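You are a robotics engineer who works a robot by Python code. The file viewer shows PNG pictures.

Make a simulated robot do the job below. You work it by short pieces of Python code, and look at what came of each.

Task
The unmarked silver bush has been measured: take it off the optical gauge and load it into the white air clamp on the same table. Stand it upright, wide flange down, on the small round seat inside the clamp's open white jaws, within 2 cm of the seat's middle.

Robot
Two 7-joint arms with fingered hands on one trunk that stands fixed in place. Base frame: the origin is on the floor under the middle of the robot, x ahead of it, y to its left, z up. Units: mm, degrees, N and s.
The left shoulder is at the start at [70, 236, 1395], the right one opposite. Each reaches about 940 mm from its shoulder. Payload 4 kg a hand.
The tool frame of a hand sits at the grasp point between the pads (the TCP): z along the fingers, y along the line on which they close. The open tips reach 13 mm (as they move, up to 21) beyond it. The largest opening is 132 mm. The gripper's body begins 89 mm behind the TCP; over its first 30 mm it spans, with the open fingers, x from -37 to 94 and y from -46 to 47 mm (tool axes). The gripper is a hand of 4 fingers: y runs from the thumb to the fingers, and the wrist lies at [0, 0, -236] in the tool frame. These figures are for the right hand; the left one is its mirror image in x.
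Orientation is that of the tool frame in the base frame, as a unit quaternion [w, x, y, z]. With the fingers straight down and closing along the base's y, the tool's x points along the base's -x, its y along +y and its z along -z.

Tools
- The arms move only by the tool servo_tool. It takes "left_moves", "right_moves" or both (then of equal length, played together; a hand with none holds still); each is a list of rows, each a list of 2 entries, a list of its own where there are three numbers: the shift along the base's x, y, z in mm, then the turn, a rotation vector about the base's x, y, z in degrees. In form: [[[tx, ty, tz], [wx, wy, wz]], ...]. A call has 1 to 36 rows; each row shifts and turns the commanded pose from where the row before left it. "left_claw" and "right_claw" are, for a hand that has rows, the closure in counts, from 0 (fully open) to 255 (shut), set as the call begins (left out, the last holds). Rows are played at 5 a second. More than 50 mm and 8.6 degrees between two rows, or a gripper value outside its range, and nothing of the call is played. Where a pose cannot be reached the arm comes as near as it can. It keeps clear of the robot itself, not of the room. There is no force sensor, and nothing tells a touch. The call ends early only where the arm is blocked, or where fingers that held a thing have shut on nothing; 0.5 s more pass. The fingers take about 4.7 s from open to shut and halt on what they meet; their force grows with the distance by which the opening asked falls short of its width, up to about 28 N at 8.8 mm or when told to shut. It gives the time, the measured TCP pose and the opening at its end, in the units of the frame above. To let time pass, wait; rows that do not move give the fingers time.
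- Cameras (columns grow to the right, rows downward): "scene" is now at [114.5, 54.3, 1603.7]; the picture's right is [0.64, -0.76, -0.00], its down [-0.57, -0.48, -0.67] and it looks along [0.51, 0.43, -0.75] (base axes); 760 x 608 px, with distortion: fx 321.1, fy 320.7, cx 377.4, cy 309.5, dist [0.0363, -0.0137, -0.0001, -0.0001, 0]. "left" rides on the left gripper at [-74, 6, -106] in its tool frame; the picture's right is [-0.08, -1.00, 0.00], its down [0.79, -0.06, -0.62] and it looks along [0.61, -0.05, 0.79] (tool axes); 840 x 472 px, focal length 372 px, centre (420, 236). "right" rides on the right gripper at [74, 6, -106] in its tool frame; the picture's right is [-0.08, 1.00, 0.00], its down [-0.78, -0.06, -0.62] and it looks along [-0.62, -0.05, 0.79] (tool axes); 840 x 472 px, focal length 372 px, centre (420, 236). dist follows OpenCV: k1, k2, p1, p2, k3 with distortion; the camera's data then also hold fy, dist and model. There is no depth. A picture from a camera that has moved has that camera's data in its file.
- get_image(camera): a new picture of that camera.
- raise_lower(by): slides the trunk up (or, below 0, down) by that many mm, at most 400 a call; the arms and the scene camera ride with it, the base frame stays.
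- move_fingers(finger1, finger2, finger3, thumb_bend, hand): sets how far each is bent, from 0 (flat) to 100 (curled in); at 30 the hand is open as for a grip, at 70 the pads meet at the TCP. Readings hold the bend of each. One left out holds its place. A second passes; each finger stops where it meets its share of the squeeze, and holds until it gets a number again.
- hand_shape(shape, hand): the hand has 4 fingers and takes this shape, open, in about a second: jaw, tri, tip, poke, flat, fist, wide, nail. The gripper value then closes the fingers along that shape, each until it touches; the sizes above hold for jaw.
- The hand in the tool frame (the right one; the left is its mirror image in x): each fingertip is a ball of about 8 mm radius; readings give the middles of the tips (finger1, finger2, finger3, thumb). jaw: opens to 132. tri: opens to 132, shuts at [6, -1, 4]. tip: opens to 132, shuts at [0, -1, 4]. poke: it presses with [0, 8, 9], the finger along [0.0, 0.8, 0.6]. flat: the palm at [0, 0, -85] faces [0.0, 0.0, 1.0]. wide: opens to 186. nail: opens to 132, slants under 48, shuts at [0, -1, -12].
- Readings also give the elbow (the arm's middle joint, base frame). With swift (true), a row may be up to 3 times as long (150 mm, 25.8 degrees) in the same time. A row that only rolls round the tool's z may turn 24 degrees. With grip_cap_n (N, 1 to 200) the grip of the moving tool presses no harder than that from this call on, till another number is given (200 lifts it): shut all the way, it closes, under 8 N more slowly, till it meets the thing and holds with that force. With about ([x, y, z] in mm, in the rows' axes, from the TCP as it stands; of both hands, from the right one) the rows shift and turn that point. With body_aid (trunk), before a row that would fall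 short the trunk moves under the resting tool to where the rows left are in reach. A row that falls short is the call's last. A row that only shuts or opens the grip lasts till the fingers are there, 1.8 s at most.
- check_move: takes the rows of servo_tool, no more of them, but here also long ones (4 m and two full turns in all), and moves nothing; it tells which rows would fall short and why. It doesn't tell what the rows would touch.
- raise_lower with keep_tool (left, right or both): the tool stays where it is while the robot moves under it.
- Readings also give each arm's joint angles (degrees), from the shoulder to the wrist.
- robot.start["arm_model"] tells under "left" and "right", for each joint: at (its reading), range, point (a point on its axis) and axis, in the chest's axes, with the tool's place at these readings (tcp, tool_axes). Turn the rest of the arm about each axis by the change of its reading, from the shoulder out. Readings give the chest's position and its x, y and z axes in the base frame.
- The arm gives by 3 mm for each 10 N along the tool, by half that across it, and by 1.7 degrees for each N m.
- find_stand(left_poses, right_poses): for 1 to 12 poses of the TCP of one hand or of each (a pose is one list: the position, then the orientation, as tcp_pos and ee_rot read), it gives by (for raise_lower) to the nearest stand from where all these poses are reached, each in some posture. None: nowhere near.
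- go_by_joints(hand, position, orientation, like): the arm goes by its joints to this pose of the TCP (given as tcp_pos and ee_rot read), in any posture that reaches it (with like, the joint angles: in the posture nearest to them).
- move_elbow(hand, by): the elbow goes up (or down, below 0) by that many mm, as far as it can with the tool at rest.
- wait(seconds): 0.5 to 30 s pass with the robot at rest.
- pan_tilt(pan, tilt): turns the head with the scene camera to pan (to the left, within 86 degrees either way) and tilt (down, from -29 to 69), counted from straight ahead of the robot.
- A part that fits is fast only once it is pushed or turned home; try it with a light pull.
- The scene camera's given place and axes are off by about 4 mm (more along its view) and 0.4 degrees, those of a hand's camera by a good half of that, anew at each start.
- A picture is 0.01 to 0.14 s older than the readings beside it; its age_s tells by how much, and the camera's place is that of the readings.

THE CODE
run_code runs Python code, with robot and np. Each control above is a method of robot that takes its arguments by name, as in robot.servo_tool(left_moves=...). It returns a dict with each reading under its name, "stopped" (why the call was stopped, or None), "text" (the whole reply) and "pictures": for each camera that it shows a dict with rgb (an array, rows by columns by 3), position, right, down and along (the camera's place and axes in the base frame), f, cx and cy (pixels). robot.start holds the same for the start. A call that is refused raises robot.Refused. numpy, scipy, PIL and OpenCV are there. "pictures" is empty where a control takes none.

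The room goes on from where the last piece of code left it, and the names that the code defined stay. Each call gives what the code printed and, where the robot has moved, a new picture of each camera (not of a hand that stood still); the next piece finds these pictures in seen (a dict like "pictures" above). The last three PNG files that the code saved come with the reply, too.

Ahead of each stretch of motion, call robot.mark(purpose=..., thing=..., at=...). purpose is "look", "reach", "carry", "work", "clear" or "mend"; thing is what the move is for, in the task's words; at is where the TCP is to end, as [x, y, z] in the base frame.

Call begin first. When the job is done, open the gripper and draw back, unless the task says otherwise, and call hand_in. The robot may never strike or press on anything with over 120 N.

Request:
begin()

```text
The code runs in /workdir/runs/start0.
clock: 0.0
left_tcp_pos: [326.7, 432.9, 1381.6]
left_ee_rot: [-0.001, 0.001, 1.0, -0.001]
left_grip_width: 131.8
left_shape: jaw
left_bend: [30.0, 30.0, 30.0, 30.0]
left_fingertips: [[-22.6, 74.4, 5.3], [0.1, 74.1, 4.6], [23.1, 74.1, 4.9], [0.0, -76.1, 3.8]]
left_joint angles: [16.3, 140.8, 3.4, 118.7, -82.1, 53.5, -153.5]
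left_elbow: [20.1, 453.5, 1664.8]
right_tcp_pos: [483.5, 47.8, 1427.3]
right_ee_rot: [-0.001, 0.0, 1.0, -0.001]
right_grip_width: 131.9
right_shape: jaw
right_bend: [30.0, 30.0, 30.0, 30.0]
right_fingertips: [[23.4, 73.7, 4.7], [0.6, 73.7, 4.3], [-22.5, 73.6, 5.3], [-0.5, -73.9, 4.7]]
right_joint angles: [148.8, -8.2, -119.5, 69.5, -83.7, 66.8, 64.8]
right_elbow: [256.7, -159.6, 1678.7]
trunk travel left (down, up): [-875.0, 65.0]
chest position: [2.5, 2.2, 1394.4]
chest axes: [[1.0, -0.0002, -0.0023], [0.0002, 1.0, -0.0018], [0.0023, 0.0018, 1.0]]
head pan, tilt: [40.2, 48.0]
at 0 s; pictures: scene, right, left
```

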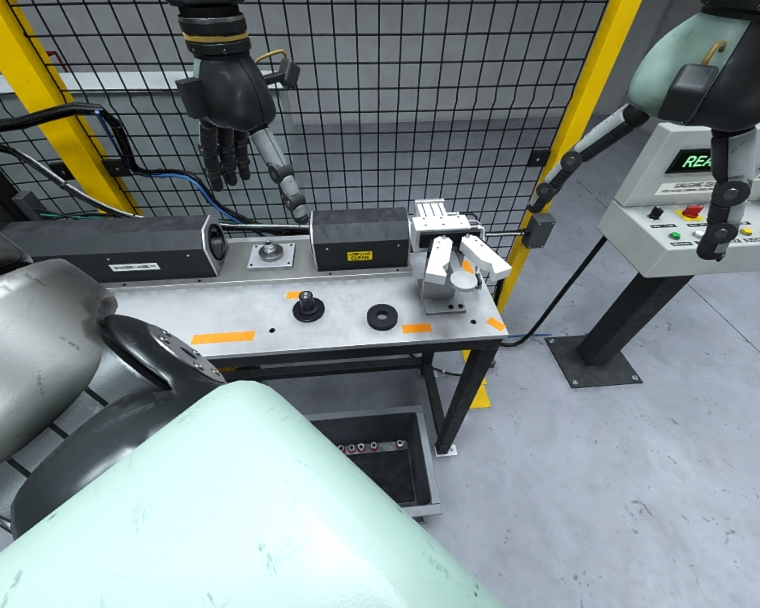

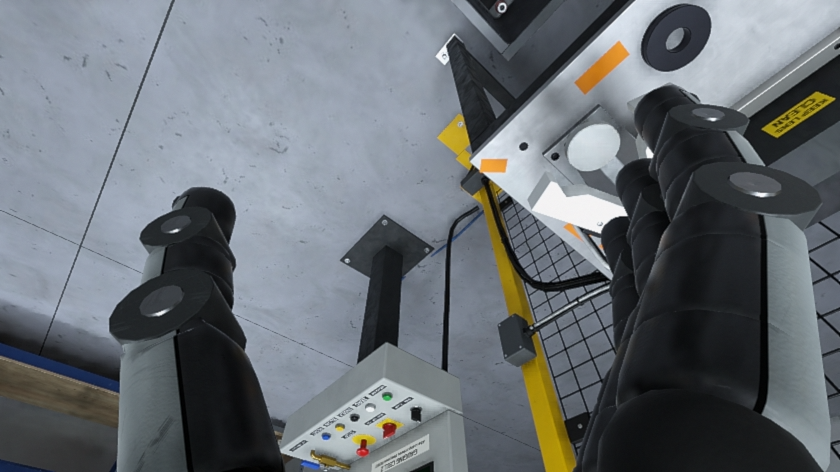

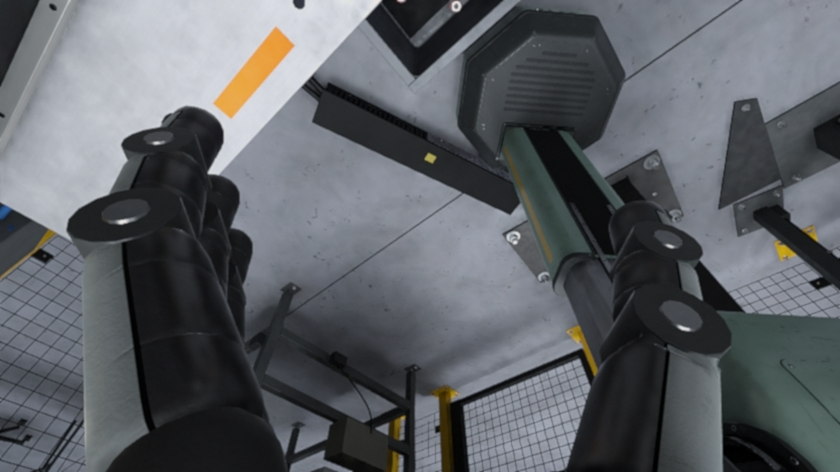

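```python
from PIL import Image
import cv2, json
S=robot.start
print(S.keys())
for k,v in S['pictures'].items():
    print(k,{a:(b if a!='rgb' else b.shape) for a,b in v.items()})
print(json.dumps(S['arm_model'],default=str))
def crop(p,box,s,name):
    im=Image.fromarray(p['rgb']).crop(box); im=im.resize((im.width*s,im.height*s),Image.BICUBIC); im.save(name)
sc=S['pictures']['scene']
crop(sc,(200,190,360,340),6,'a.png')
crop(sc,(380,180,540,350),6,'b.png')
crop(S['pictures']['right'],(480,0,760,280),4,'c.png')
```

```text
dict_keys(['stopped', 'text', 'clock', 'left_tcp_pos', 'left_ee_rot', 'left_grip_width', 'left_shape', 'left_bend', 'left_fingertips', 'left_joint angles', 'left_elbow', 'right_tcp_pos', 'right_ee_rot', 'right_grip_width', 'right_shape', 'right_bend', 'right_fingertips', 'right_joint angles', 'right_elbow', 'trunk travel left (down, up)', 'chest position', 'chest axes', 'head pan, tilt', 'pictures', 'arm_model'])
scene {'position': array([ 114.5,   54.3, 1603.7]), 'right': array([ 6.448e-01, -7.644e-01, -1.000e-04]), 'down': array([-0.5696, -0.4805, -0.6668]), 'along': array([ 0.5097,  0.43  , -0.7452]), 'f': 321.1, 'cx': 377.4, 'cy': 309.5, 'fy': 320.7, 'dist': array([ 0.0363, -0.0137, -0.0001, -0.0001,  0.    ]), 'model': 'radial', 'age_s': 0.044, 'rgb': (608, 760, 3)}
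right {'position': array([ 410.4,   55.3, 1532.6]), 'right': array([ 0.0787,  0.9969, -0.0017]), 'down': array([ 0.7848, -0.061 ,  0.6167]), 'along': array([ 0.6147, -0.0498, -0.7872]), 'f': 372.5, 'cx': 420.0, 'cy': 236.0, 'age_s': 0.037, 'rgb': (472, 840, 3)}
left {'position': array([ 399.8,  439.1, 1487. ]), 'right': array([ 0.0762, -0.9971,  0.0021]), 'down': array([-0.784 , -0.0586,  0.618 ]), 'along': array([-0.6161, -0.0487, -0.7862]), 'f': 372.5, 'cx': 420.0, 'cy': 236.0, 'age_s': 0.026, 'rgb': (472, 840, 3)}
{"left": {"at": [16.28, 140.83, 3.38, 118.71, -82.13, 53.47, -153.54], "range": [[-66.0, 170.0], [-23.0, 147.0], [-147.0, 147.0], [2.0, 144.0], [-84.0, 84.0], [-115.0, 115.0], [-172.0, 172.0]], "point": [[66.8, 159.7, 0.7], [66.8, 232.9, 0.9], [44.0, 298.6, 78.5], [20.4, 450.4, 269.6], [290.9, 370.9, 272.7], [319.2, 427.4, 226.2], [319.4, 427.6, 171.2]], "axis": [[0.0, -1.0, -0.0018], [0.9592, -0.0005, 0.2826], [0.2191, -0.6303, -0.7448], [0.2347, 0.775, -0.5867], [-0.2628, -0.5305, -0.8059], [-0.8949, 0.4463, -0.0019], [-0.0035, -0.0027, 1.0]], "slides": [false, false, false, false, false, false, false], "tcp": [320.0, 428.1, -10.1], "tool_axes": [[-1.0, 0.0008, -0.0035], [0.0008, 1.0, 0.0027], [0.0035, 0.0027, -1.0]]}, "right": {"at": [148.8, -8.2, -119.54, 69.47, -83.74, 66.84, 64.76], "range": [[-66.0, 170.0], [-23.0, 147.0], [-147.0, 147.0], [2.0, 144.0], [-84.0, 84.0], [-115.0, 115.0], [-172.0, 172.0]], "point": [[66.8, -164.8, 0.1], [66.8, -238.1, 0.0], [120.1, -223.4, 88.4], [255.5, -162.0, 283.3], [410.8, 72.6, 301.3], [476.1, 41.9, 270.5], [476.3, 42.1, 215.5]], "axis": [[0.0, -1.0, -0.0018], [0.8565, 0.001, -0.5161], [0.5108, 0.1411, 0.848], [-0.7815, 0.4873, 0.3897], [0.3527, -0.1701, 0.9201], [0.4265, 0.9045, 0.0037], [0.0033, 0.0026, -1.0]], "slides":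 [false, false, false, false, false, false, false], "tcp": [476.9, 42.5, 34.2], "tool_axes": [[-1.0, 0.0001, -0.0033], [0.0001, 1.0, 0.0026], [0.0033, 0.0026, -1.0]]}}
at 0 s; pictures: a.png, b.png, c.png
```

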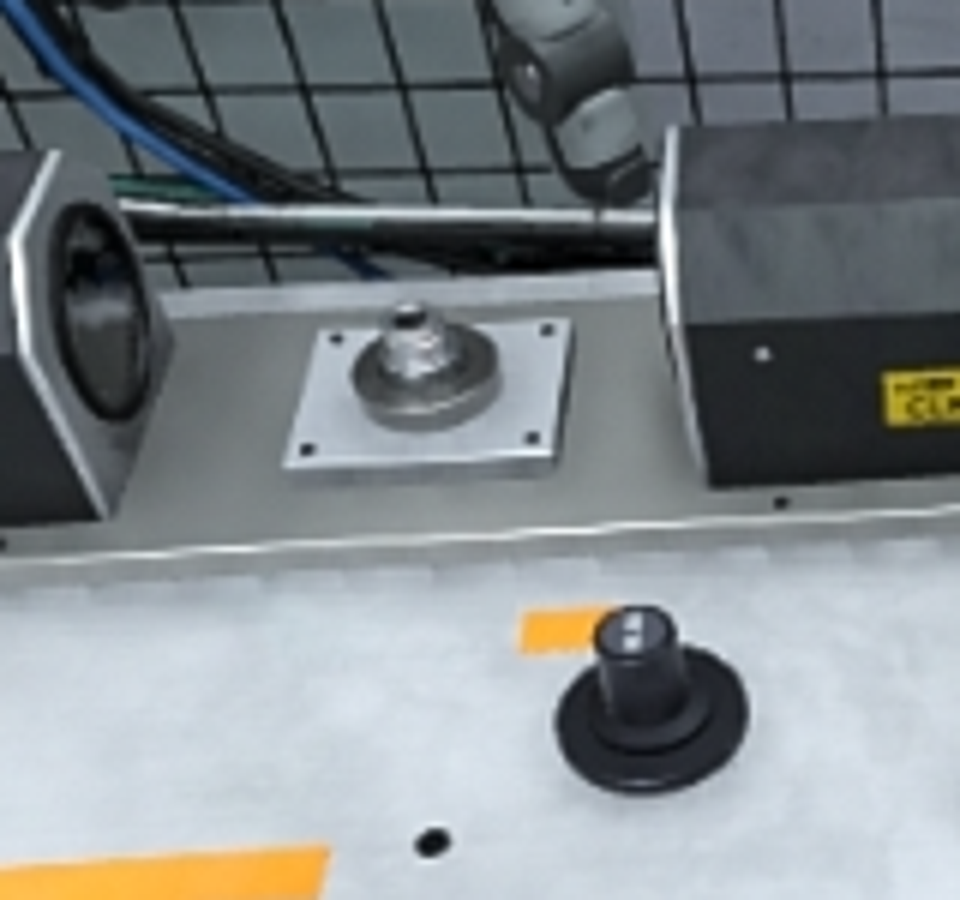

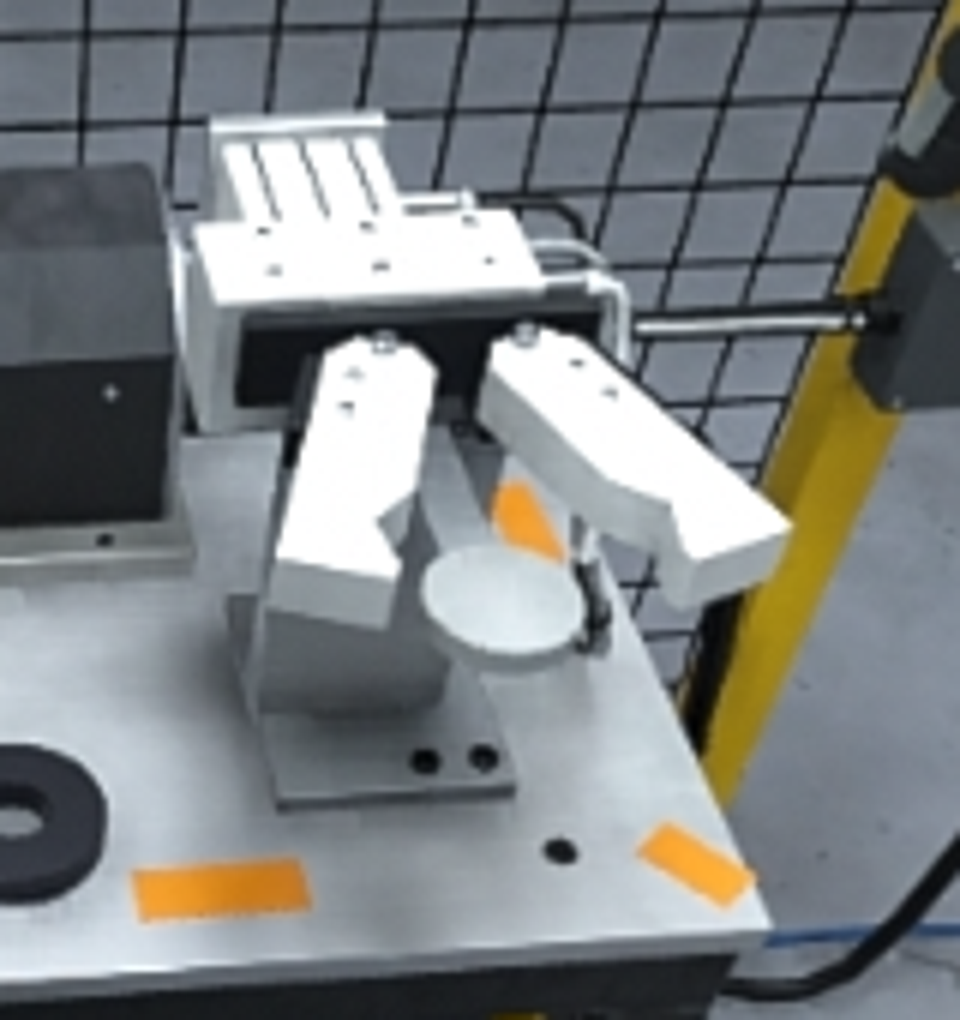

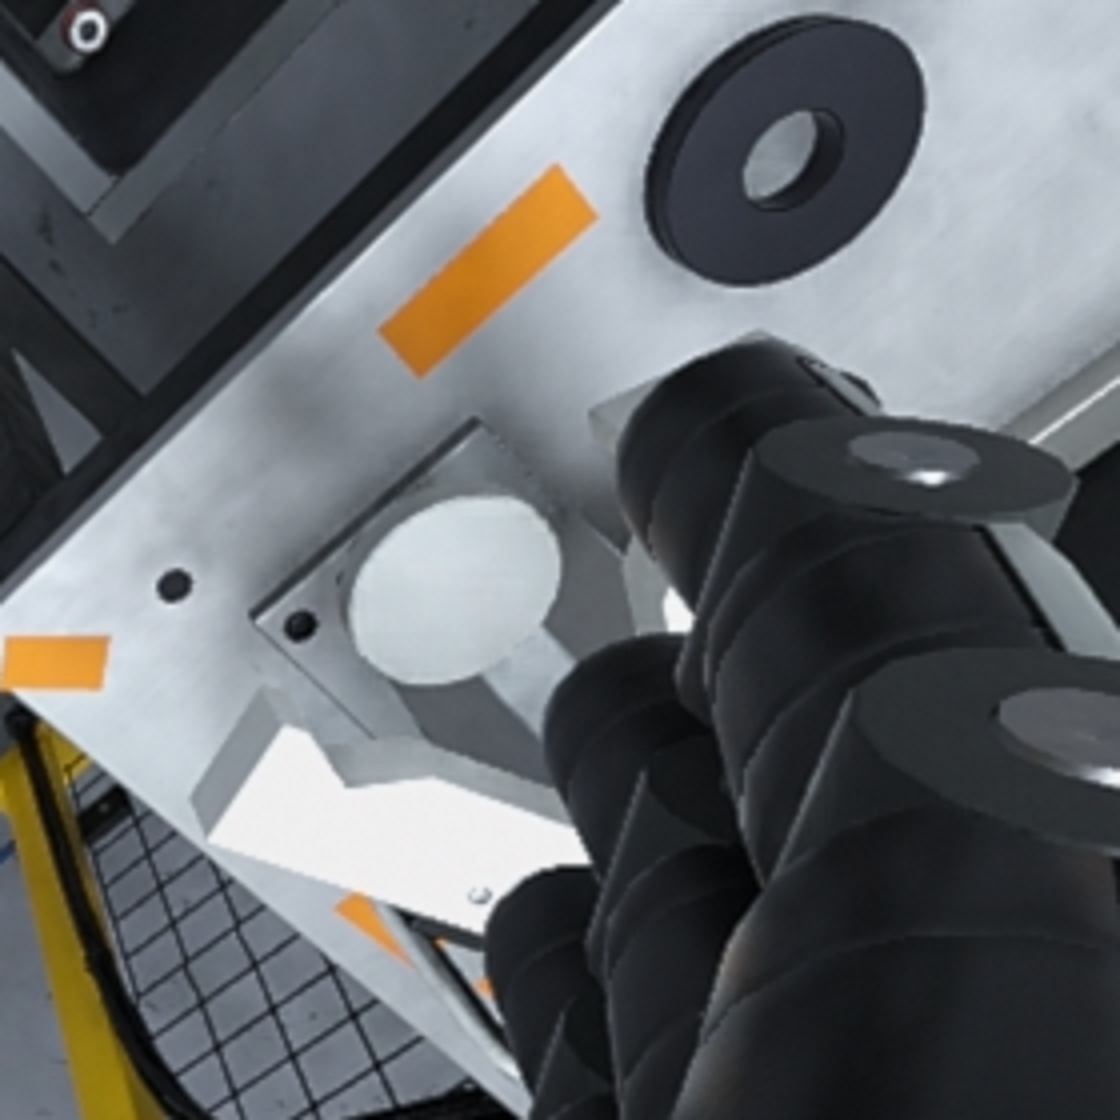

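```python
def ray(p,u,v):
    fx=p['f']; fy=p.get('fy',fx)
    if 'dist' in p:
        K=np.array([[fx,0,p['cx']],[0,fy,p['cy']],[0,0,1]])
        x,y=cv2.undistortPoints(np.array([[[u,v]]],float),K,np.array(p['dist']))[0,0]
    else: x,y=(u-p['cx'])/fx,(v-p['cy'])/fy
    d=np.array(p['along'])+x*np.array(p['right'])+y*np.array(p['down'])
    return np.array(p['position'],float),d/np.linalg.norm(d)
def proj(p,P):
    P=np.atleast_2d(P)-np.array(p['position'])
    z=P@p['along']; x=P@p['right']/z; y=P@p['down']/z
    if 'dist' in p:
        k1,k2,p1,p2,k3=p['dist']; r=x*x+y*y; s=1+k1*r+k2*r*r+k3*r**3
        x,y=x*s+2*p1*x*y+p2*(r+2*x*x), y*s+p1*(r+2*y*y)+2*p2*x*y
    return np.c_[p['f']*x+p['cx'],p.get('fy',p['f'])*y+p['cy']]
def tri(*obs):
    A=np.zeros((3,3));b=np.zeros(3);R=[ray(*o) for o in obs]
    for o,d in R:
        M=np.eye(3)-np.outer(d,d);A+=M;b+=M@o
    P=np.linalg.solve(A,b)
    return P.round(1),[round(float(np.linalg.norm(np.cross(P-o,d))),1) for o,d in R]
def onz(p,u,v,z):
    o,d=ray(p,u,v); return (o+d*(z-o[2])/d[2]).round(1)
r0=S['pictures']['right']; l0=S['pictures']['left']
B=lambda x,y:(sc,380+x/6,180+y/6)
A_=lambda x,y:(sc,200+x/6,190+y/6)
C=lambda x,y:(r0,480+x/4,y/4)
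for n,b,c in [('hole',(560,851),(174,585)),('seat',(503,598),(455,590)),('tapeFR',(312,907),(378,331)),('tapeBR',(302,858),(420,378)),('tapeFL',(140,922),(557,164)),('tapeBL',(133,872),(598,215)),
  ('jawR tip outer',(793,524),(207,840)),('jawR tip inner',(693,560),(284,727)),('jawR notch',(668,502),(347,787)),('bolt',(483,758),(300,626)),('corner',(768,925),(-5,610))]:
    print(n,tri(B(*b),C(*c)))
print('hole2',tri(A_(432,843),(l0,299,3)))
print('tape',tri((sc,255,331),(l0,277,27)),tri((sc,253,340),(l0,294,45)))
crop(sc,(245,230,300,275),16,'a.png')
```

```text
hole (array([687.7, 207.3, 953.1]), [2.2, 2.2])
seat (array([ 600. ,  231.3, 1152.2]), [1.0, 1.0])
tapeFR (array([590.5, 272.4, 955.3]), [1.5, 1.5])
tapeBR (array([608.2, 289.9, 958.1]), [1.3, 1.3])
tapeFL (array([539. , 325.3, 952.4]), [0.8, 0.8])
tapeBL (array([555.9, 342.1, 956.6]), [1.0, 1.0])
jawR tip outer (array([ 653.6,  162.6, 1187.1]), [1.8, 1.8])
jawR tip inner (array([ 621. ,  180.4, 1183.5]), [1.8, 1.8])
jawR notch (array([ 640.8,  199.7, 1184.6]), [1.7, 1.7])
bolt (array([706.2, 258.6, 961.9]), [1.8, 1.8])
corner (array([673.1, 122.4, 992.6]), [3.5, 3.5])
hole2 (array([330. , 581.1, 960.2]), [2.9, 2.9])
tape (array([301.7, 612. , 960. ]), [3.3, 3.3]) (array([282.3, 594.2, 957.7]), [3.2, 3.2])
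at 0 s; pictures: a.png
```

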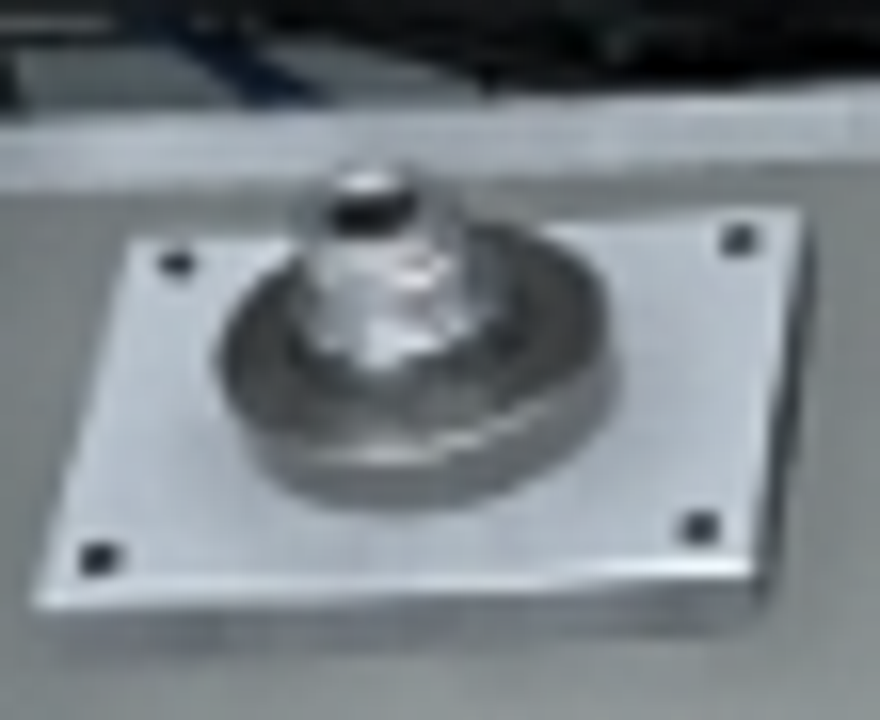

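```python
D=lambda x,y:(sc,245+x/16,230+y/16)
print('table corner',onz(*B(768,925),956),'edge',onz(*B(0,972),956), onz(sc,215,361,956))
print('rail bottom front',onz(*A_(500,565),956),onz(*B(100,580),956),onz(*B(192,575),956))
for z in (975,980,985,990): print('rail top front',z,onz(*A_(500,533),z),onz(*B(100,557),z),onz(*B(192,552),z))
for z in (980,990,1000,1010):
    print('plate',z,[onz(*D(*q),z)[:2] for q in [(35,605),(755,572),(803,210),(130,242)]], 'bottom',onz(*D(765,625),z))
for z in (1000,1010,1020,1030,1040):
    print('stage',z,onz(*D(412,340),z),np.linalg.norm(onz(*D(215,360),z)-onz(*D(610,320),z)))
for z in (1030,1040,1050,1060,1070):
    print('top',z,onz(*D(372,202),z),np.linalg.norm(onz(*D(292,210),z)-onz(*D(455,195),z)))
for z in (980,):
    print('housing R bottom',onz(*A_(708,485),z),'L bottom',onz(*A_(108,520),z),onz(*A_(175,335),z))
for z in (1060,1080,1100,1120):
    print(z,'R',onz(*A_(675,325),z),onz(*A_(665,205),z),onz(*A_(670,128),z),'L',onz(*A_(25,355),z),onz(*A_(18,245),z),onz(*A_(55,152),z))
```

```text
table corner [705.8 122.7 956. ] edge [478.9 353.3 956. ] [187.4 614.8 956. ]
rail bottom front [457.  700.5 956. ] [694.9 468.9 956. ] [727.3 436.1 956. ]
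rail top front 975 [461.1 699.  975. ] [691.  466.9 975. ] [722.8 434.8 975. ]
rail top front 980 [458.3 693.9 980. ] [686.4 463.6 980. ] [718.  431.7 980. ]
rail top front 985 [455.5 688.7 985. ] [681.8 460.3 985. ] [713.1 428.7 985. ]
rail top front 990 [452.8 683.6 990. ] [677.2 457.1 990. ] [708.3 425.7 990. ]
plate 980 [array([420.6, 811.5]), array([511.5, 719. ]), array([589.4, 797.4]), array([496.9, 889.5])] bottom [503.  706.1 980. ]
plate 990 [array([415.7, 799.4]), array([505.1, 708.4]), array([581.7, 785.5]), array([490.8, 876.1])] bottom [496.8 695.6 990. ]
plate 1000 [array([410.8, 787.3]), array([498.8, 697.7]), array([574.1, 773.6]), array([484.6, 862.7])] bottom [ 490.5  685.2 1000. ]
plate 1010 [array([405.9, 775.1]), array([492.4, 687. ]), array([566.5, 761.6]), array([478.5, 849.3])] bottom [ 484.3  674.7 1010. ]
stage 1000 [ 500.6  797.9 1000. ] 71.77750343944818
stage 1010 [ 494.2  785.6 1010. ] 70.57393286476248
stage 1020 [ 487.8  773.3 1020. ] 69.49856113618475
stage 1030 [ 481.4  761.  1030. ] 68.21825268943795
stage 1040 [ 475.1  748.7 1040. ] 67.09135562797938
top 1030 [ 501.9  799.3 1030. ] 29.01465147128256
top 1040 [ 495.2  786.3 1040. ] 28.439585088393976
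top 1050 [ 488.4  773.3 1050. ] 27.95174413162802
top 1060 [ 481.7  760.3 1060. ] 27.452686571627144
top 1070 [ 474.9  747.3 1070. ] 26.888845270855406
housing R bottom [545.2 644.3 980. ] L bottom [344.8 841.5 980. ] [446.4 942.8 980. ]
1060 R [ 556.3  662.1 1060. ] [ 619.   738.3 1060. ] [ 668.   788.7 1060. ] L [ 352.2  866.4 1060. ] [ 395.5  946.3 1060. ] [ 450.7 1006.  1060. ]
1080 R [ 540.   639.7 1080. ] [ 600.5  713.1 1080. ] [ 647.7  761.6 1080. ] L [ 343.4  836.6 1080. ] [ 385.2  913.5 1080. ] [ 438.3  971.  1080. ]
1100 R [ 523.8  617.4 1100. ] [ 581.9  688.  1100. ] [ 627.3  734.6 1100. ] L [ 334.7  806.7 1100. ] [ 374.8  880.7 1100. ] [ 425.9  936.  1100. ]
1120 R [ 507.5  595.  1120. ] [ 563.4  662.8 1120. ] [ 607.   707.6 1120. ] L [ 325.9  776.8 1120. ] [ 364.5  847.9 1120. ] [ 413.6  901.  1120. ]
at 0 s; pictures: none, as the robot has not moved
```

```python
from scipy.spatial.transform import Rotation as Rot
seat=np.array([600,231.3,1152.2])
az=np.radians(45.3); V=np.array([np.cos(az),np.sin(az),0]); U=np.array([V[1],-V[0],0])
def loc(P,o=seat): d=np.array(P)-o; return np.array([d@U,d@V,d[2]]).round(1)
for n,q in dict(Lout=(277,556),Lin=(397,577),Lnotch=(378,520),Ln2=(414,490),Lroot=(435,370),Lpiv=(385,343),Rpiv=(525,335),Rroot=(490,362),Rn2=(607,482),Rnotch=(668,502),Rin=(693,560),Rout=(793,524)).items():
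    print(n,loc(onz(*B(*q),1185)))
print('seat edge',loc(onz(*B(422,592),1152)),loc(onz(*B(585,606),1152)))
for z in (1200,1215,1230): print('body',loc(onz(*B(220,305),z)),loc(onz(*B(545,290),z)))
def Rtool(azd,tilt):
    R0=Rot.from_quat([0,1,0,0])
    return Rot.from_euler('z',azd,degrees=True)*Rot.from_euler('y',-tilt,degrees=True)*R0
def q(R): x=R.as_quat(); return [float(x[3]),float(x[0]),float(x[1]),float(x[2])]
def fromq(a): return Rot.from_quat([a[1],a[2],a[3],a[0]])
print(Rtool(45,30).as_matrix().round(2))
for t in (0,10,15,20,25,30,35,40,45):
    r=robot.find_stand(left_poses=[[497,791,1028]+q(Rtool(45,t)),[470,760,1130]+q(Rtool(45,t)),[600,231,1175]+q(Rtool(45,t)),[600,231,1260]+q(Rtool(45,t))])
    print(t,r['text'])
crop(sc,(160,0,330,240),4,'a.png');crop(sc,(510,0,760,280),4,'b.png')
```

```text
Lout [-83.7  -6.7  32.8]
Lin [-47.4 -20.2  32.8]
Lnotch [-47.2   7.7  32.8]
Ln2 [-31.8  21.7  32.8]
Lroot [-8.7 86.4 32.8]
Lpiv [-22.8 104.1  32.8]
Rpiv [ 29.  104.   32.8]
Rroot [12.1 89.2 32.8]
Rn2 [33.5 19.8 32.8]
Rnotch [50.5  7.7 32.8]
Rin [ 49.1 -21.   32.8]
Rout [87.3 -6.9 32.8]
seat edge [-27.    6.8  -0.2] [26.3 -5.2 -0.2]
body [-83.5 111.7  47.8] [ 34.7 109.6  47.8]
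body [-88.6  90.1  62.8] [25.1 88.2 62.8]
body [-93.7  68.7  77.8] [15.7 66.7 77.8]
[[-0.61 -0.71  0.35]
 [-0.61  0.71  0.35]
 [-0.5   0.   -0.87]]
0 by: None
10 by: -100.0
15 by: -100.0
20 by: -100.0
25 by: None
30 by: None
35 by: None
40 by: None
45 by: None
at 0 s; pictures: scene, a.png, b.png
```

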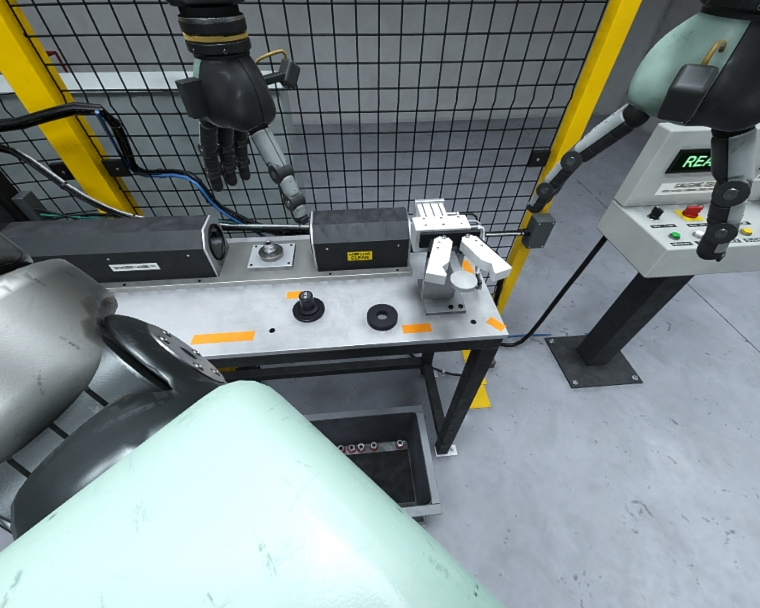

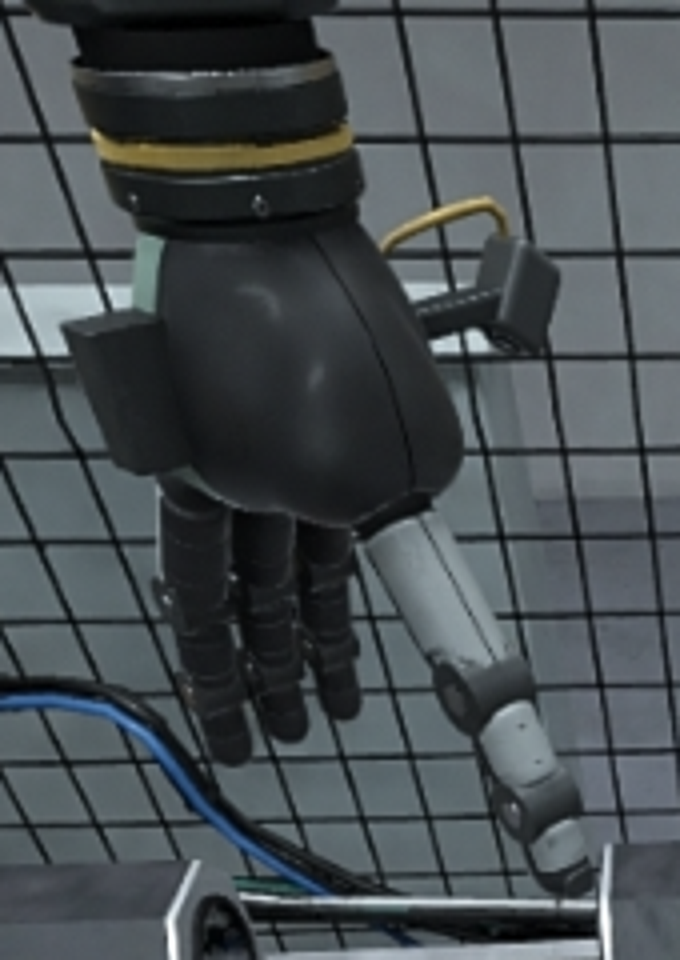

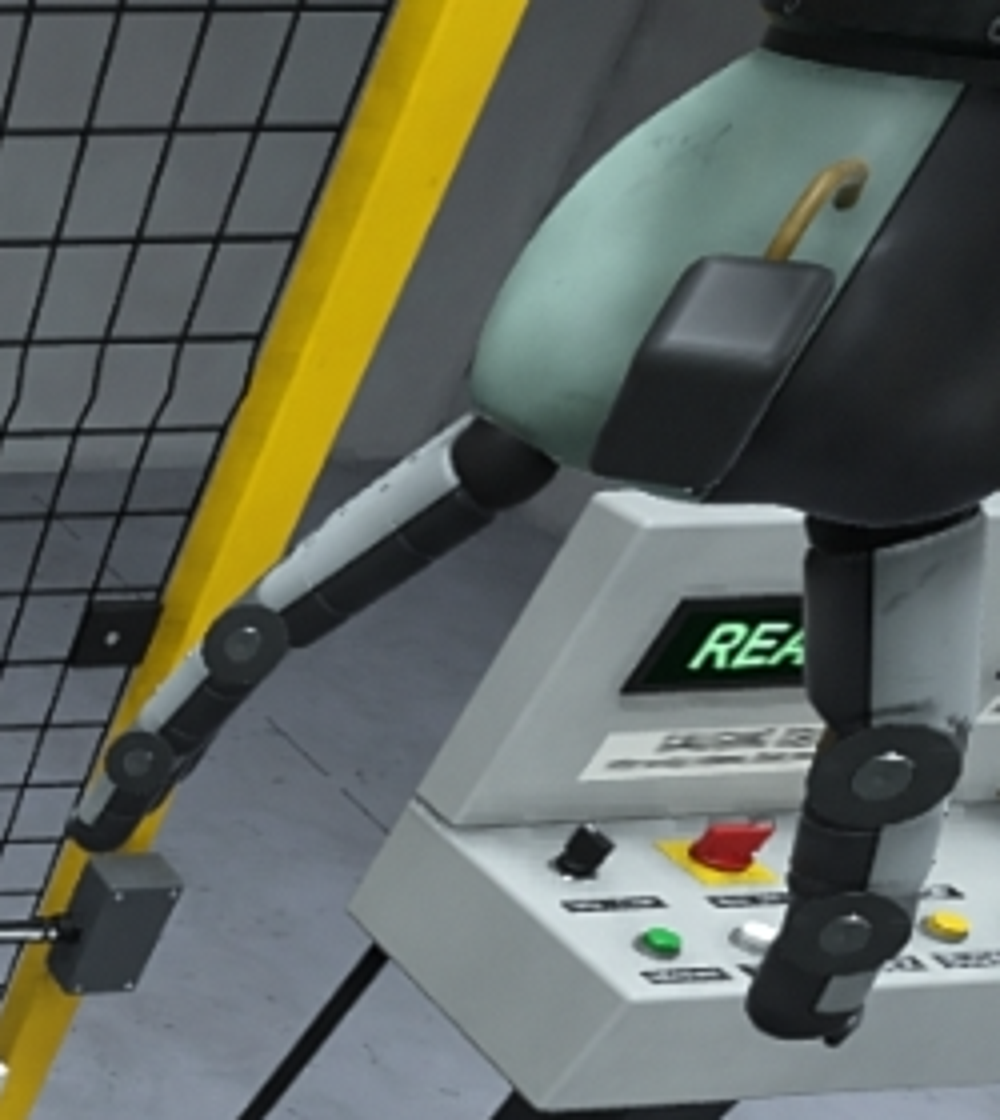

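```python
Rr=fromq(S['right_ee_rot']); pr=np.array(S['right_tcp_pos'])
E=lambda x,y:(sc,510+x/4,y/4)
for n,a,b in [('th2',(882,775),(161,300)),('th3',(843,930),(175,224)),('f2',(245,645),(755,183)),('f3',(140,763),(708,113))]:
    P,e=tri(E(*a),(r0,*b)); print(n,Rr.inv().apply(P-pr).round(1),e)
M=S['arm_model']['left']
def fk(qd,M=M):
    T=np.eye(4); pts=[]
    for i in range(7):
        p=np.array(M['point'][i]); a=np.array(M['axis'][i]); a/=np.linalg.norm(a)
        pts.append(T[:3,:3]@p+T[:3,3])
        R=Rot.from_rotvec(a*np.radians(qd[i]-M['at'][i])).as_matrix()
        X=np.eye(4);X[:3,:3]=R;X[:3,3]=p-R@p;T=T@X
    return T[:3,:3]@np.array(M['tcp'])+T[:3,3], T[:3,:3]@np.array(M['tool_axes']).T, np.array(pts)
print(fk([0,0,0,0,0,0,0]))
for t in (0,10,15,20,25,30,35,40,45):
    r=robot.find_stand(left_poses=[[497,791,1028]+q(Rtool(45,t))])
    out=[r['text']]
    for a in (45,20,0,-20,-45):
        out.append(robot.find_stand(left_poses=[[497,791,1028]+q(Rtool(45,t)),[600,231,1175]+q(Rtool(a,t)),[600,231,1240]+q(Rtool(a,t))])['text'])
    print(t,out)
```

```text
th2 [ 19.9 -49.8 -51. ] [2.0, 2.0]
th3 [ 18.5 -63.  -21.2] [2.1, 2.1]
f2 [ 36.2  62.6 -48.8] [0.0, 0.0]
f3 [ 36.1  73.4 -17.5] [0.2, 0.2]
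(array([  69.08266349,  234.64046434, -941.44362723]), array([[ 5.94812162e-05,  1.00000099e+00,  2.44184097e-03],
       [ 1.00000457e+00, -7.36511429e-05,  1.93740691e-03],
       [ 1.93539150e-03,  2.43888871e-03, -1.00000491e+00]]), array([[ 6.68000000e+01,  1.59700000e+02,  7.00000000e-01],
       [ 6.68191298e+01,  2.32900005e+02,  8.97263804e-01],
       [ 6.70937643e+01,  2.33057837e+02, -1.03304414e+02],
       [ 9.90206573e+01,  2.33524139e+02, -3.46409054e+02],
       [ 6.82901374e+01,  2.33993130e+02, -6.26686640e+02],
       [ 6.85446261e+01,  2.34164366e+02, -7.05142334e+02],
       [ 6.86294933e+01,  2.34254655e+02, -7.60142922e+02]]))
0 ['by: None', 'by: None', 'by: None', 'by: None', 'by: None', 'by: None']
10 ['by: -100.0', 'by: -100.0', 'by: -100.0', 'by: -100.0', 'by: -100.0', 'by: -200.0']
15 ['by: -100.0', 'by: -100.0', 'by: -100.0', 'by: -100.0', 'by: -100.0', 'by: -100.0']
20 ['by: -100.0', 'by: -100.0', 'by: -100.0', 'by: -100.0', 'by: -100.0', 'by: -100.0']
25 ['by: -100.0', 'by: None', 'by: -100.0', 'by: -100.0', 'by: -100.0', 'by: -100.0']
30 ['by: -100.0', 'by: None', 'by: -100.0', 'by: -100.0', 'by: -100.0', 'by: -100.0']
35 ['by: -100.0', 'by: None', 'by: -100.0', 'by: -100.0', 'by: -100.0', 'by: -100.0']
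40 ['by: -100.0', 'by: None', 'by: -100.0', 'by: -100.0', 'by: -100.0', 'by: -100.0']
45 ['by: 0.0', 'by: None', 'by: 0.0', 'by: 0.0', 'by: 0.0', 'by: 0.0']
at 0 s; pictures: scene
```

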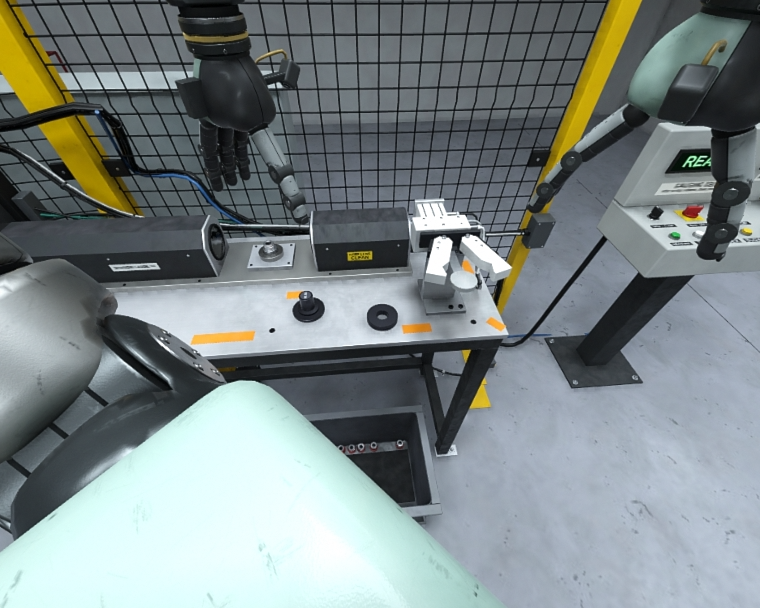

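```python
def rows_from(poses):
    out=[]
    for (p0,R0),(p1,R1) in zip(poses[:-1],poses[1:]):
        out.append([[float(x) for x in np.array(p1)-np.array(p0)],[float(x) for x in (R1*R0.inv()).as_rotvec(degrees=True)]])
    return out
pl=np.array(S['left_tcp_pos']); Rl=fromq(S['left_ee_rot'])
bush=np.array([497,791,1030.])
print('post',loc(onz(sc,478,392,0),bush))
for t in (12,15,20,25):
    Rg=Rtool(45,t); Rp=Rtool(135,t); zg=Rg.apply([0,0,1])
    poses=[(pl,Rl),(bush-100*zg,Rg),(bush,Rg),(bush+[-20,-20,120],Rg),(np.array([520,450,1260]),Rtool(95,t)),(np.array([600,231,1250]),Rp),(np.array([600,231,1178]),Rp)]
    print(t,robot.check_move(left_moves=rows_from(poses))['text'])
```

```text
post [  864.5   -11.2 -1030. ]
12 left hand would fall short: row 5, 6 (row 5: joint 2, 5 at its end (1 is at the shoulder); short by 153.0 mm and 26.0 degrees; another posture of the arm reaches the last pose; with body_aid the robot looks for a place from which the rows are in reach)
left fingertips at the last pose, as now bent (base frame): [[529.0, 194.0, 1179.0], [545.0, 178.0, 1174.0], [561.0, 162.0, 1169.0], [651.0, 284.0, 1175.0]]
15 left hand would fall short: row 5, 6 (row 5: joint 2, 5 at its end (1 is at the shoulder); short by 176.0 mm and 30.0 degrees; another posture of the arm reaches the last pose; with body_aid the robot looks for a place from which the rows are in reach)
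left fingertips at the last pose, as now bent (base frame): [[529.0, 194.0, 1180.0], [545.0, 178.0, 1174.0], [561.0, 163.0, 1168.0], [651.0, 284.0, 1175.0]]
20 left hand would fall short: row 5, 6 (row 5: joint 2, 5 at its end (1 is at the shoulder); short by 203.0 mm and 35.0 degrees; another posture of the arm reaches the last pose; with body_aid the robot looks for a place from which the rows are in reach)
left fingertips at the last pose, as now bent (base frame): [[529.0, 194.0, 1182.0], [545.0, 179.0, 1175.0], [560.0, 163.0, 1167.0], [651.0, 285.0, 1175.0]]
25 left hand would fall short: row 5, 6 (row 5: joint 2, 5 at its end (1 is at the shoulder); short by 229.0 mm and 39.0 degrees; another posture of the arm reaches the last pose; with body_aid the robot looks for a place from which the rows are in reach)
left fingertips at the last pose, as now bent (base frame): [[530.0, 194.0, 1184.0], [544.0, 179.0, 1175.0], [559.0, 164.0, 1165.0], [651.0, 285.0, 1175.0]]
at 0 s; pictures: scene
```

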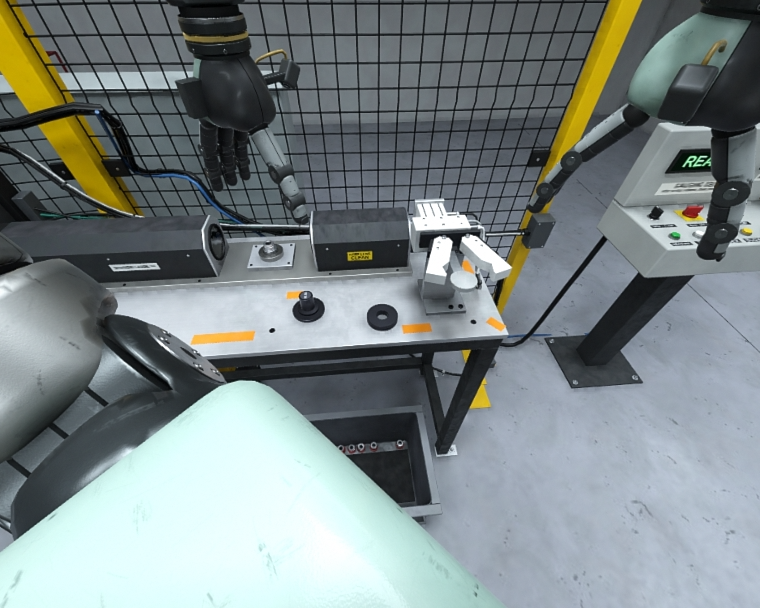

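```python
def route(ag,t,ap,tp=None):
    Rg=Rtool(ag,t); Rp=Rtool(ap,t); zg=Rg.apply([0,0,1])
    pre=bush-100*zg
    return [(pl,Rl),((pl+pre)/2,Rtool(ag/2,0)),(pre,Rg),(bush,Rg),(bush+[-20,-20,120],Rg),(np.array([520,450,1260]),Rtool((ag+ap)/2,t)),(np.array([600,231,1250]),Rp),(np.array([600,231,1178]),Rp)]
for ag,t,ap in [(225,-15,135),(225,-20,135),(225,-25,135),(200,-20,135),(180,-25,135),(45,15,45),(45,20,45),(45,15,-45),(45,20,-45),(45,25,-45),(45,20,0)]:
    print(ag,t,ap,robot.check_move(left_moves=rows_from(route(ag,t,ap)))['text'].split('\n')[0])
```

```text
225 -15 135 every row is in reach
225 -20 135 every row is in reach
225 -25 135 every row is in reach
200 -20 135 every row is in reach
180 -25 135 every row is in reach
45 15 45 left hand would fall short: row 6, 7 (row 6: joint 2, 5 at its end (1 is at the shoulder); short by 37.0 mm and 0.0 degrees; the last pose is in reach with the trunk moved by -50.0 mm; with body_aid the robot looks for a place from which the rows are in reach)
45 20 45 left hand would fall short: row 6, 7 (row 6: joint 2, 5 at its end (1 is at the shoulder); short by 43.0 mm and 0.0 degrees; the last pose is in reach with the trunk moved by -100.0 mm; with body_aid the robot looks for a place from which the rows are in reach)
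45 15 -45 every row is in reach
45 20 -45 every row is in reach
45 25 -45 every row is in reach
45 20 0 every row is in reach
at 0 s; pictures: scene
```

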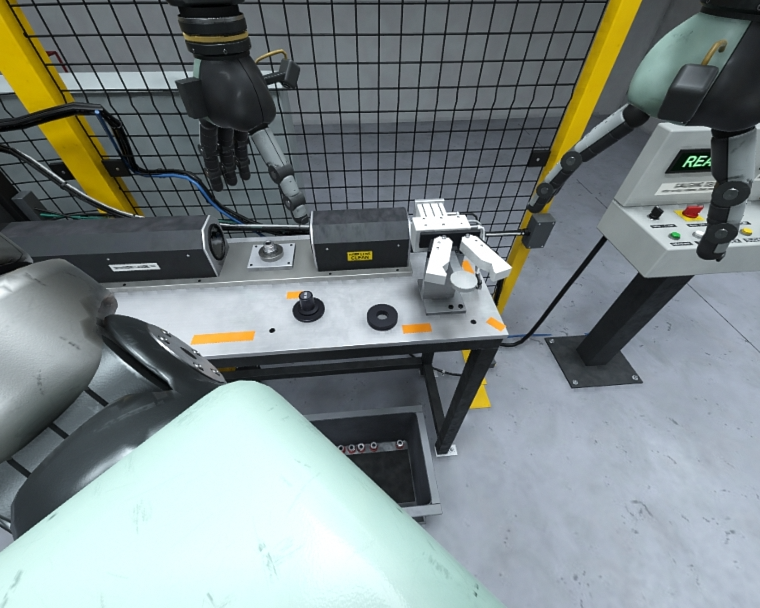

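```python
for b in ([497,791,1030.],[507,808,1015.]):
  bush=np.array(b)
  for ag,t in [(225,-10),(225,-12),(225,-15),(210,-12),(210,-15),(200,-15),(200,-18),(190,-20),(180,-20)]:
    print(b,ag,t,robot.check_move(left_moves=rows_from(route(ag,t,135)))['text'].split('\n')[0][:170])
bush=np.array([497,791,1030.])
```

```text
[497, 791, 1030.0] 225 -10 left hand would fall short: row 3 (row 3: joint 1 at its end (1 is at the shoulder); short by 6.0 mm and 0.0 degrees; another posture of the arm reaches the last pose; wi
[497, 791, 1030.0] 225 -12 every row is in reach
[497, 791, 1030.0] 225 -15 every row is in reach
[497, 791, 1030.0] 210 -12 every row is in reach
[497, 791, 1030.0] 210 -15 every row is in reach
[497, 791, 1030.0] 200 -15 every row is in reach
[497, 791, 1030.0] 200 -18 every row is in reach
[497, 791, 1030.0] 190 -20 every row is in reach
[497, 791, 1030.0] 180 -20 every row is in reach
[507, 808, 1015.0] 225 -10 left hand would fall short: row 3 (row 3: joint 1 at its end (1 is at the shoulder); short by 45.0 mm and 0.0 degrees; another posture of the arm reaches the last pose; w
[507, 808, 1015.0] 225 -12 left hand would fall short: row 3 (row 3: joint 1 at its end (1 is at the shoulder); short by 31.0 mm and 0.0 degrees; another posture of the arm reaches the last pose; w
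[507, 808, 1015.0] 225 -15 left hand would fall short: row 3 (row 3: joint 1 at its end (1 is at the shoulder); short by 17.0 mm and 0.0 degrees; another posture of the arm reaches the last pose; w
[507, 808, 1015.0] 210 -12 left hand would fall short: row 3 (row 3: joint 1 at its end (1 is at the shoulder); short by 36.0 mm and 0.0 degrees; another posture of the arm reaches the last pose; w
[507, 808, 1015.0] 210 -15 left hand would fall short: row 3 (row 3: joint 1 at its end (1 is at the shoulder); short by 21.0 mm and 0.0 degrees; another posture of the arm reaches the last pose; w
[507, 808, 1015.0] 200 -15 left hand would fall short: row 3 (row 3: joint 1 at its end (1 is at the shoulder); short by 23.0 mm and 0.0 degrees; another posture of the arm reaches the last pose; w
[507, 808, 1015.0] 200 -18 left hand would fall short: row 3 (row 3: joint 1 at its end (1 is at the shoulder); short by 10.0 mm and 0.0 degrees; another posture of the arm reaches the last pose; w
[507, 808, 1015.0] 190 -20 left hand would fall short: row 3 (row 3: joint 1 at its end (1 is at the shoulder); short by 16.0 mm and 0.0 degrees; another posture of the arm reaches the last pose; w
[507, 808, 1015.0] 180 -20 left hand would fall short: row 3 (row 3: joint 1 at its end (1 is at the shoulder); short by 29.0 mm and 0.0 degrees; another posture of the arm reaches the last pose; w
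at 0 s; pictures: scene
```

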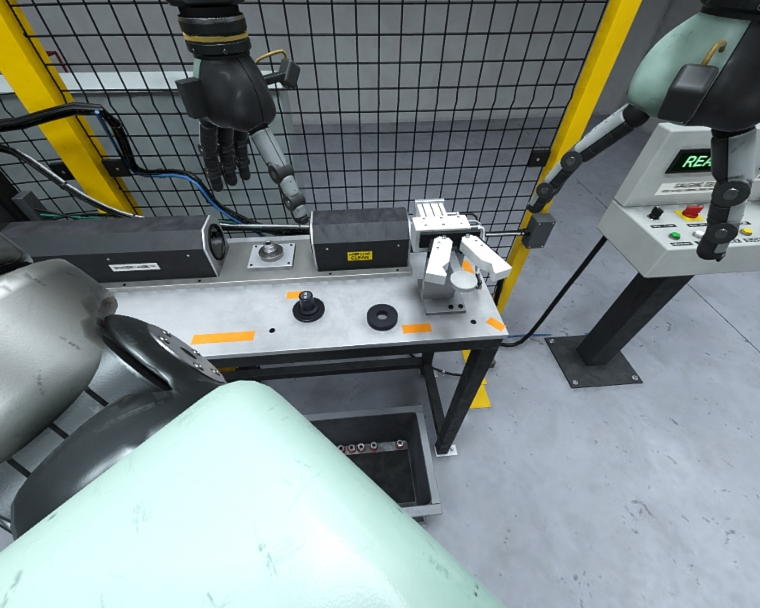

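```python
def ease(n,ramp=3):
    w=np.minimum(1,np.minimum(np.arange(1,n+1),np.arange(n,0,-1))/(ramp+0.5))
    return np.r_[0,np.cumsum(w)/w.sum()]
AG,T=205,-18
Rg=Rtool(AG,T); zg=Rg.apply([0,0,1]); pre=bush-85*zg
ss=ease(28,3)
poses=[(pl+(pre-pl)*s,Rtool(AG*s,0) if s==0 else Rot.from_rotvec(np.radians(-T)*s*np.array([np.sin(np.radians(AG-180)),-np.cos(np.radians(AG-180)),0]))*Rtool(AG*s,0)) for s in ss]
poses[0]=(pl,Rl)
print((poses[-1][1]*Rg.inv()).magnitude())
rows=rows_from(poses)
print(max(np.linalg.norm(r[0]) for r in rows),max(np.linalg.norm(r[1]) for r in rows))
c=robot.check_move(left_moves=rows+[[list(map(float,90*zg)),[0,0,0]]])['text']; print(c)
if c.startswith('every row') and (poses[-1][1]*Rg.inv()).magnitude()<1e-3:
    robot.mark(purpose='reach',thing='unmarked silver bush',at=[float(x) for x in pre])
    r=robot.servo_tool(left_moves=rows,left_claw=130); print(r['text'])
```

```text
1.2515281509353599e-16
18.24228546735477 8.09276399922982
every row is in reach
left fingertips at the last pose, as now bent (base frame): [[510.0, 714.0, 1016.0], [530.0, 723.0, 1023.0], [550.0, 732.0, 1030.0], [466.0, 859.0, 1023.0]]
clock: 6.8
left_tcp_pos: [471.5, 778.1, 1111.7]
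left_ee_rot: [-0.032, 0.964, 0.215, 0.151]
left_grip_width: 64.2
left_shape: jaw
left_bend: [51.0, 51.0, 51.0, 50.0]
left_fingertips: [[-23.5, 40.3, 5.4], [0.1, 39.7, 5.2], [22.8, 39.9, 4.0], [-0.5, -41.7, 3.0]]
left_joint angles: [-31.7, 105.8, 9.1, 62.7, -55.9, 19.6, 13.5]
left_elbow: [150.2, 567.0, 1466.4]
right_tcp_pos: [483.2, 48.2, 1427.6]
right_ee_rot: [-0.001, 0.0, 1.0, -0.001]
right_grip_width: 131.9
right_shape: jaw
right_bend: [30.0, 30.0, 30.0, 30.0]
right_fingertips: [[23.4, 73.7, 4.7], [0.6, 73.7, 4.3], [-22.5, 73.6, 5.3], [-0.5, -73.9, 4.7]]
right_joint angles: [148.8, -7.9, -119.3, 69.8, -83.8, 66.6, 64.9]
right_elbow: [256.5, -162.8, 1679.5]
left joints allow a turn about the tool's z of: [270.0, -170.0]
trunk travel left (down, up): [-875.0, 65.0]
chest position: [4.1, 3.5, 1395.3]
chest axes: [[1.0, 0.0, -0.0027], [0.0, 1.0, -0.0028], [0.0027, 0.0028, 1.0]]
head pan, tilt: [40.2, 48.0]
at 7 s; pictures: scene, left
```

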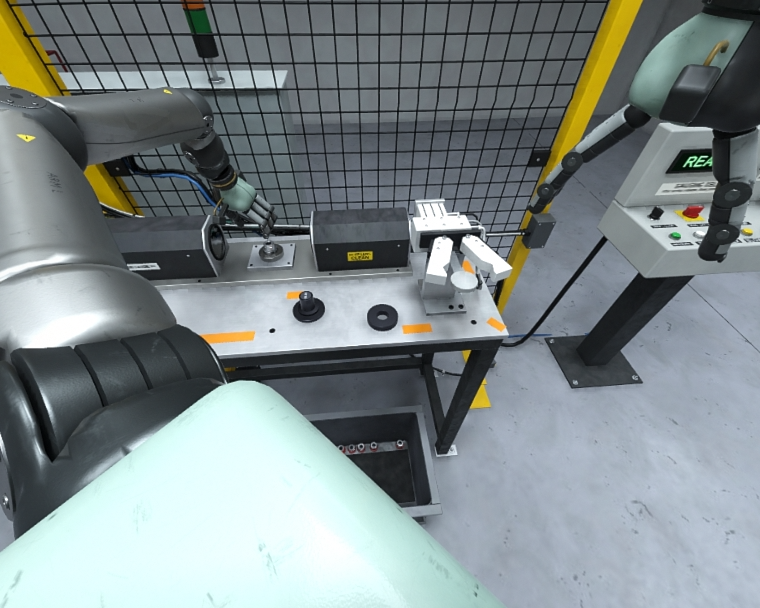

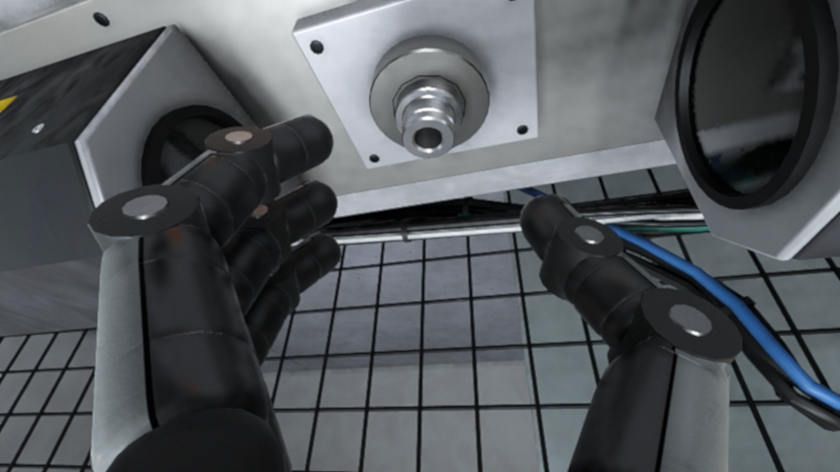

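```python
l1=seen['left']; s1=seen['scene']; st1=r
print({a:b for a,b in l1.items() if a!='rgb'})
crop(l1,(350,20,510,180),7,'a.png')
crop(l1,(280,0,560,190),4,'b.png')
crop(s1,(200,170,320,280),8,'c.png')
```

```text
{'position': array([ 380.6,  728.8, 1189.7]), 'right': array([-0.4893,  0.8717, -0.0282]), 'down': array([0.4788, 0.2956, 0.8267]), 'along': array([ 0.7289,  0.391 , -0.5619]), 'f': 372.5, 'cx': 420.0, 'cy': 236.0, 'age_s': 0.038}
at 7 s; pictures: a.png, b.png, c.png
```

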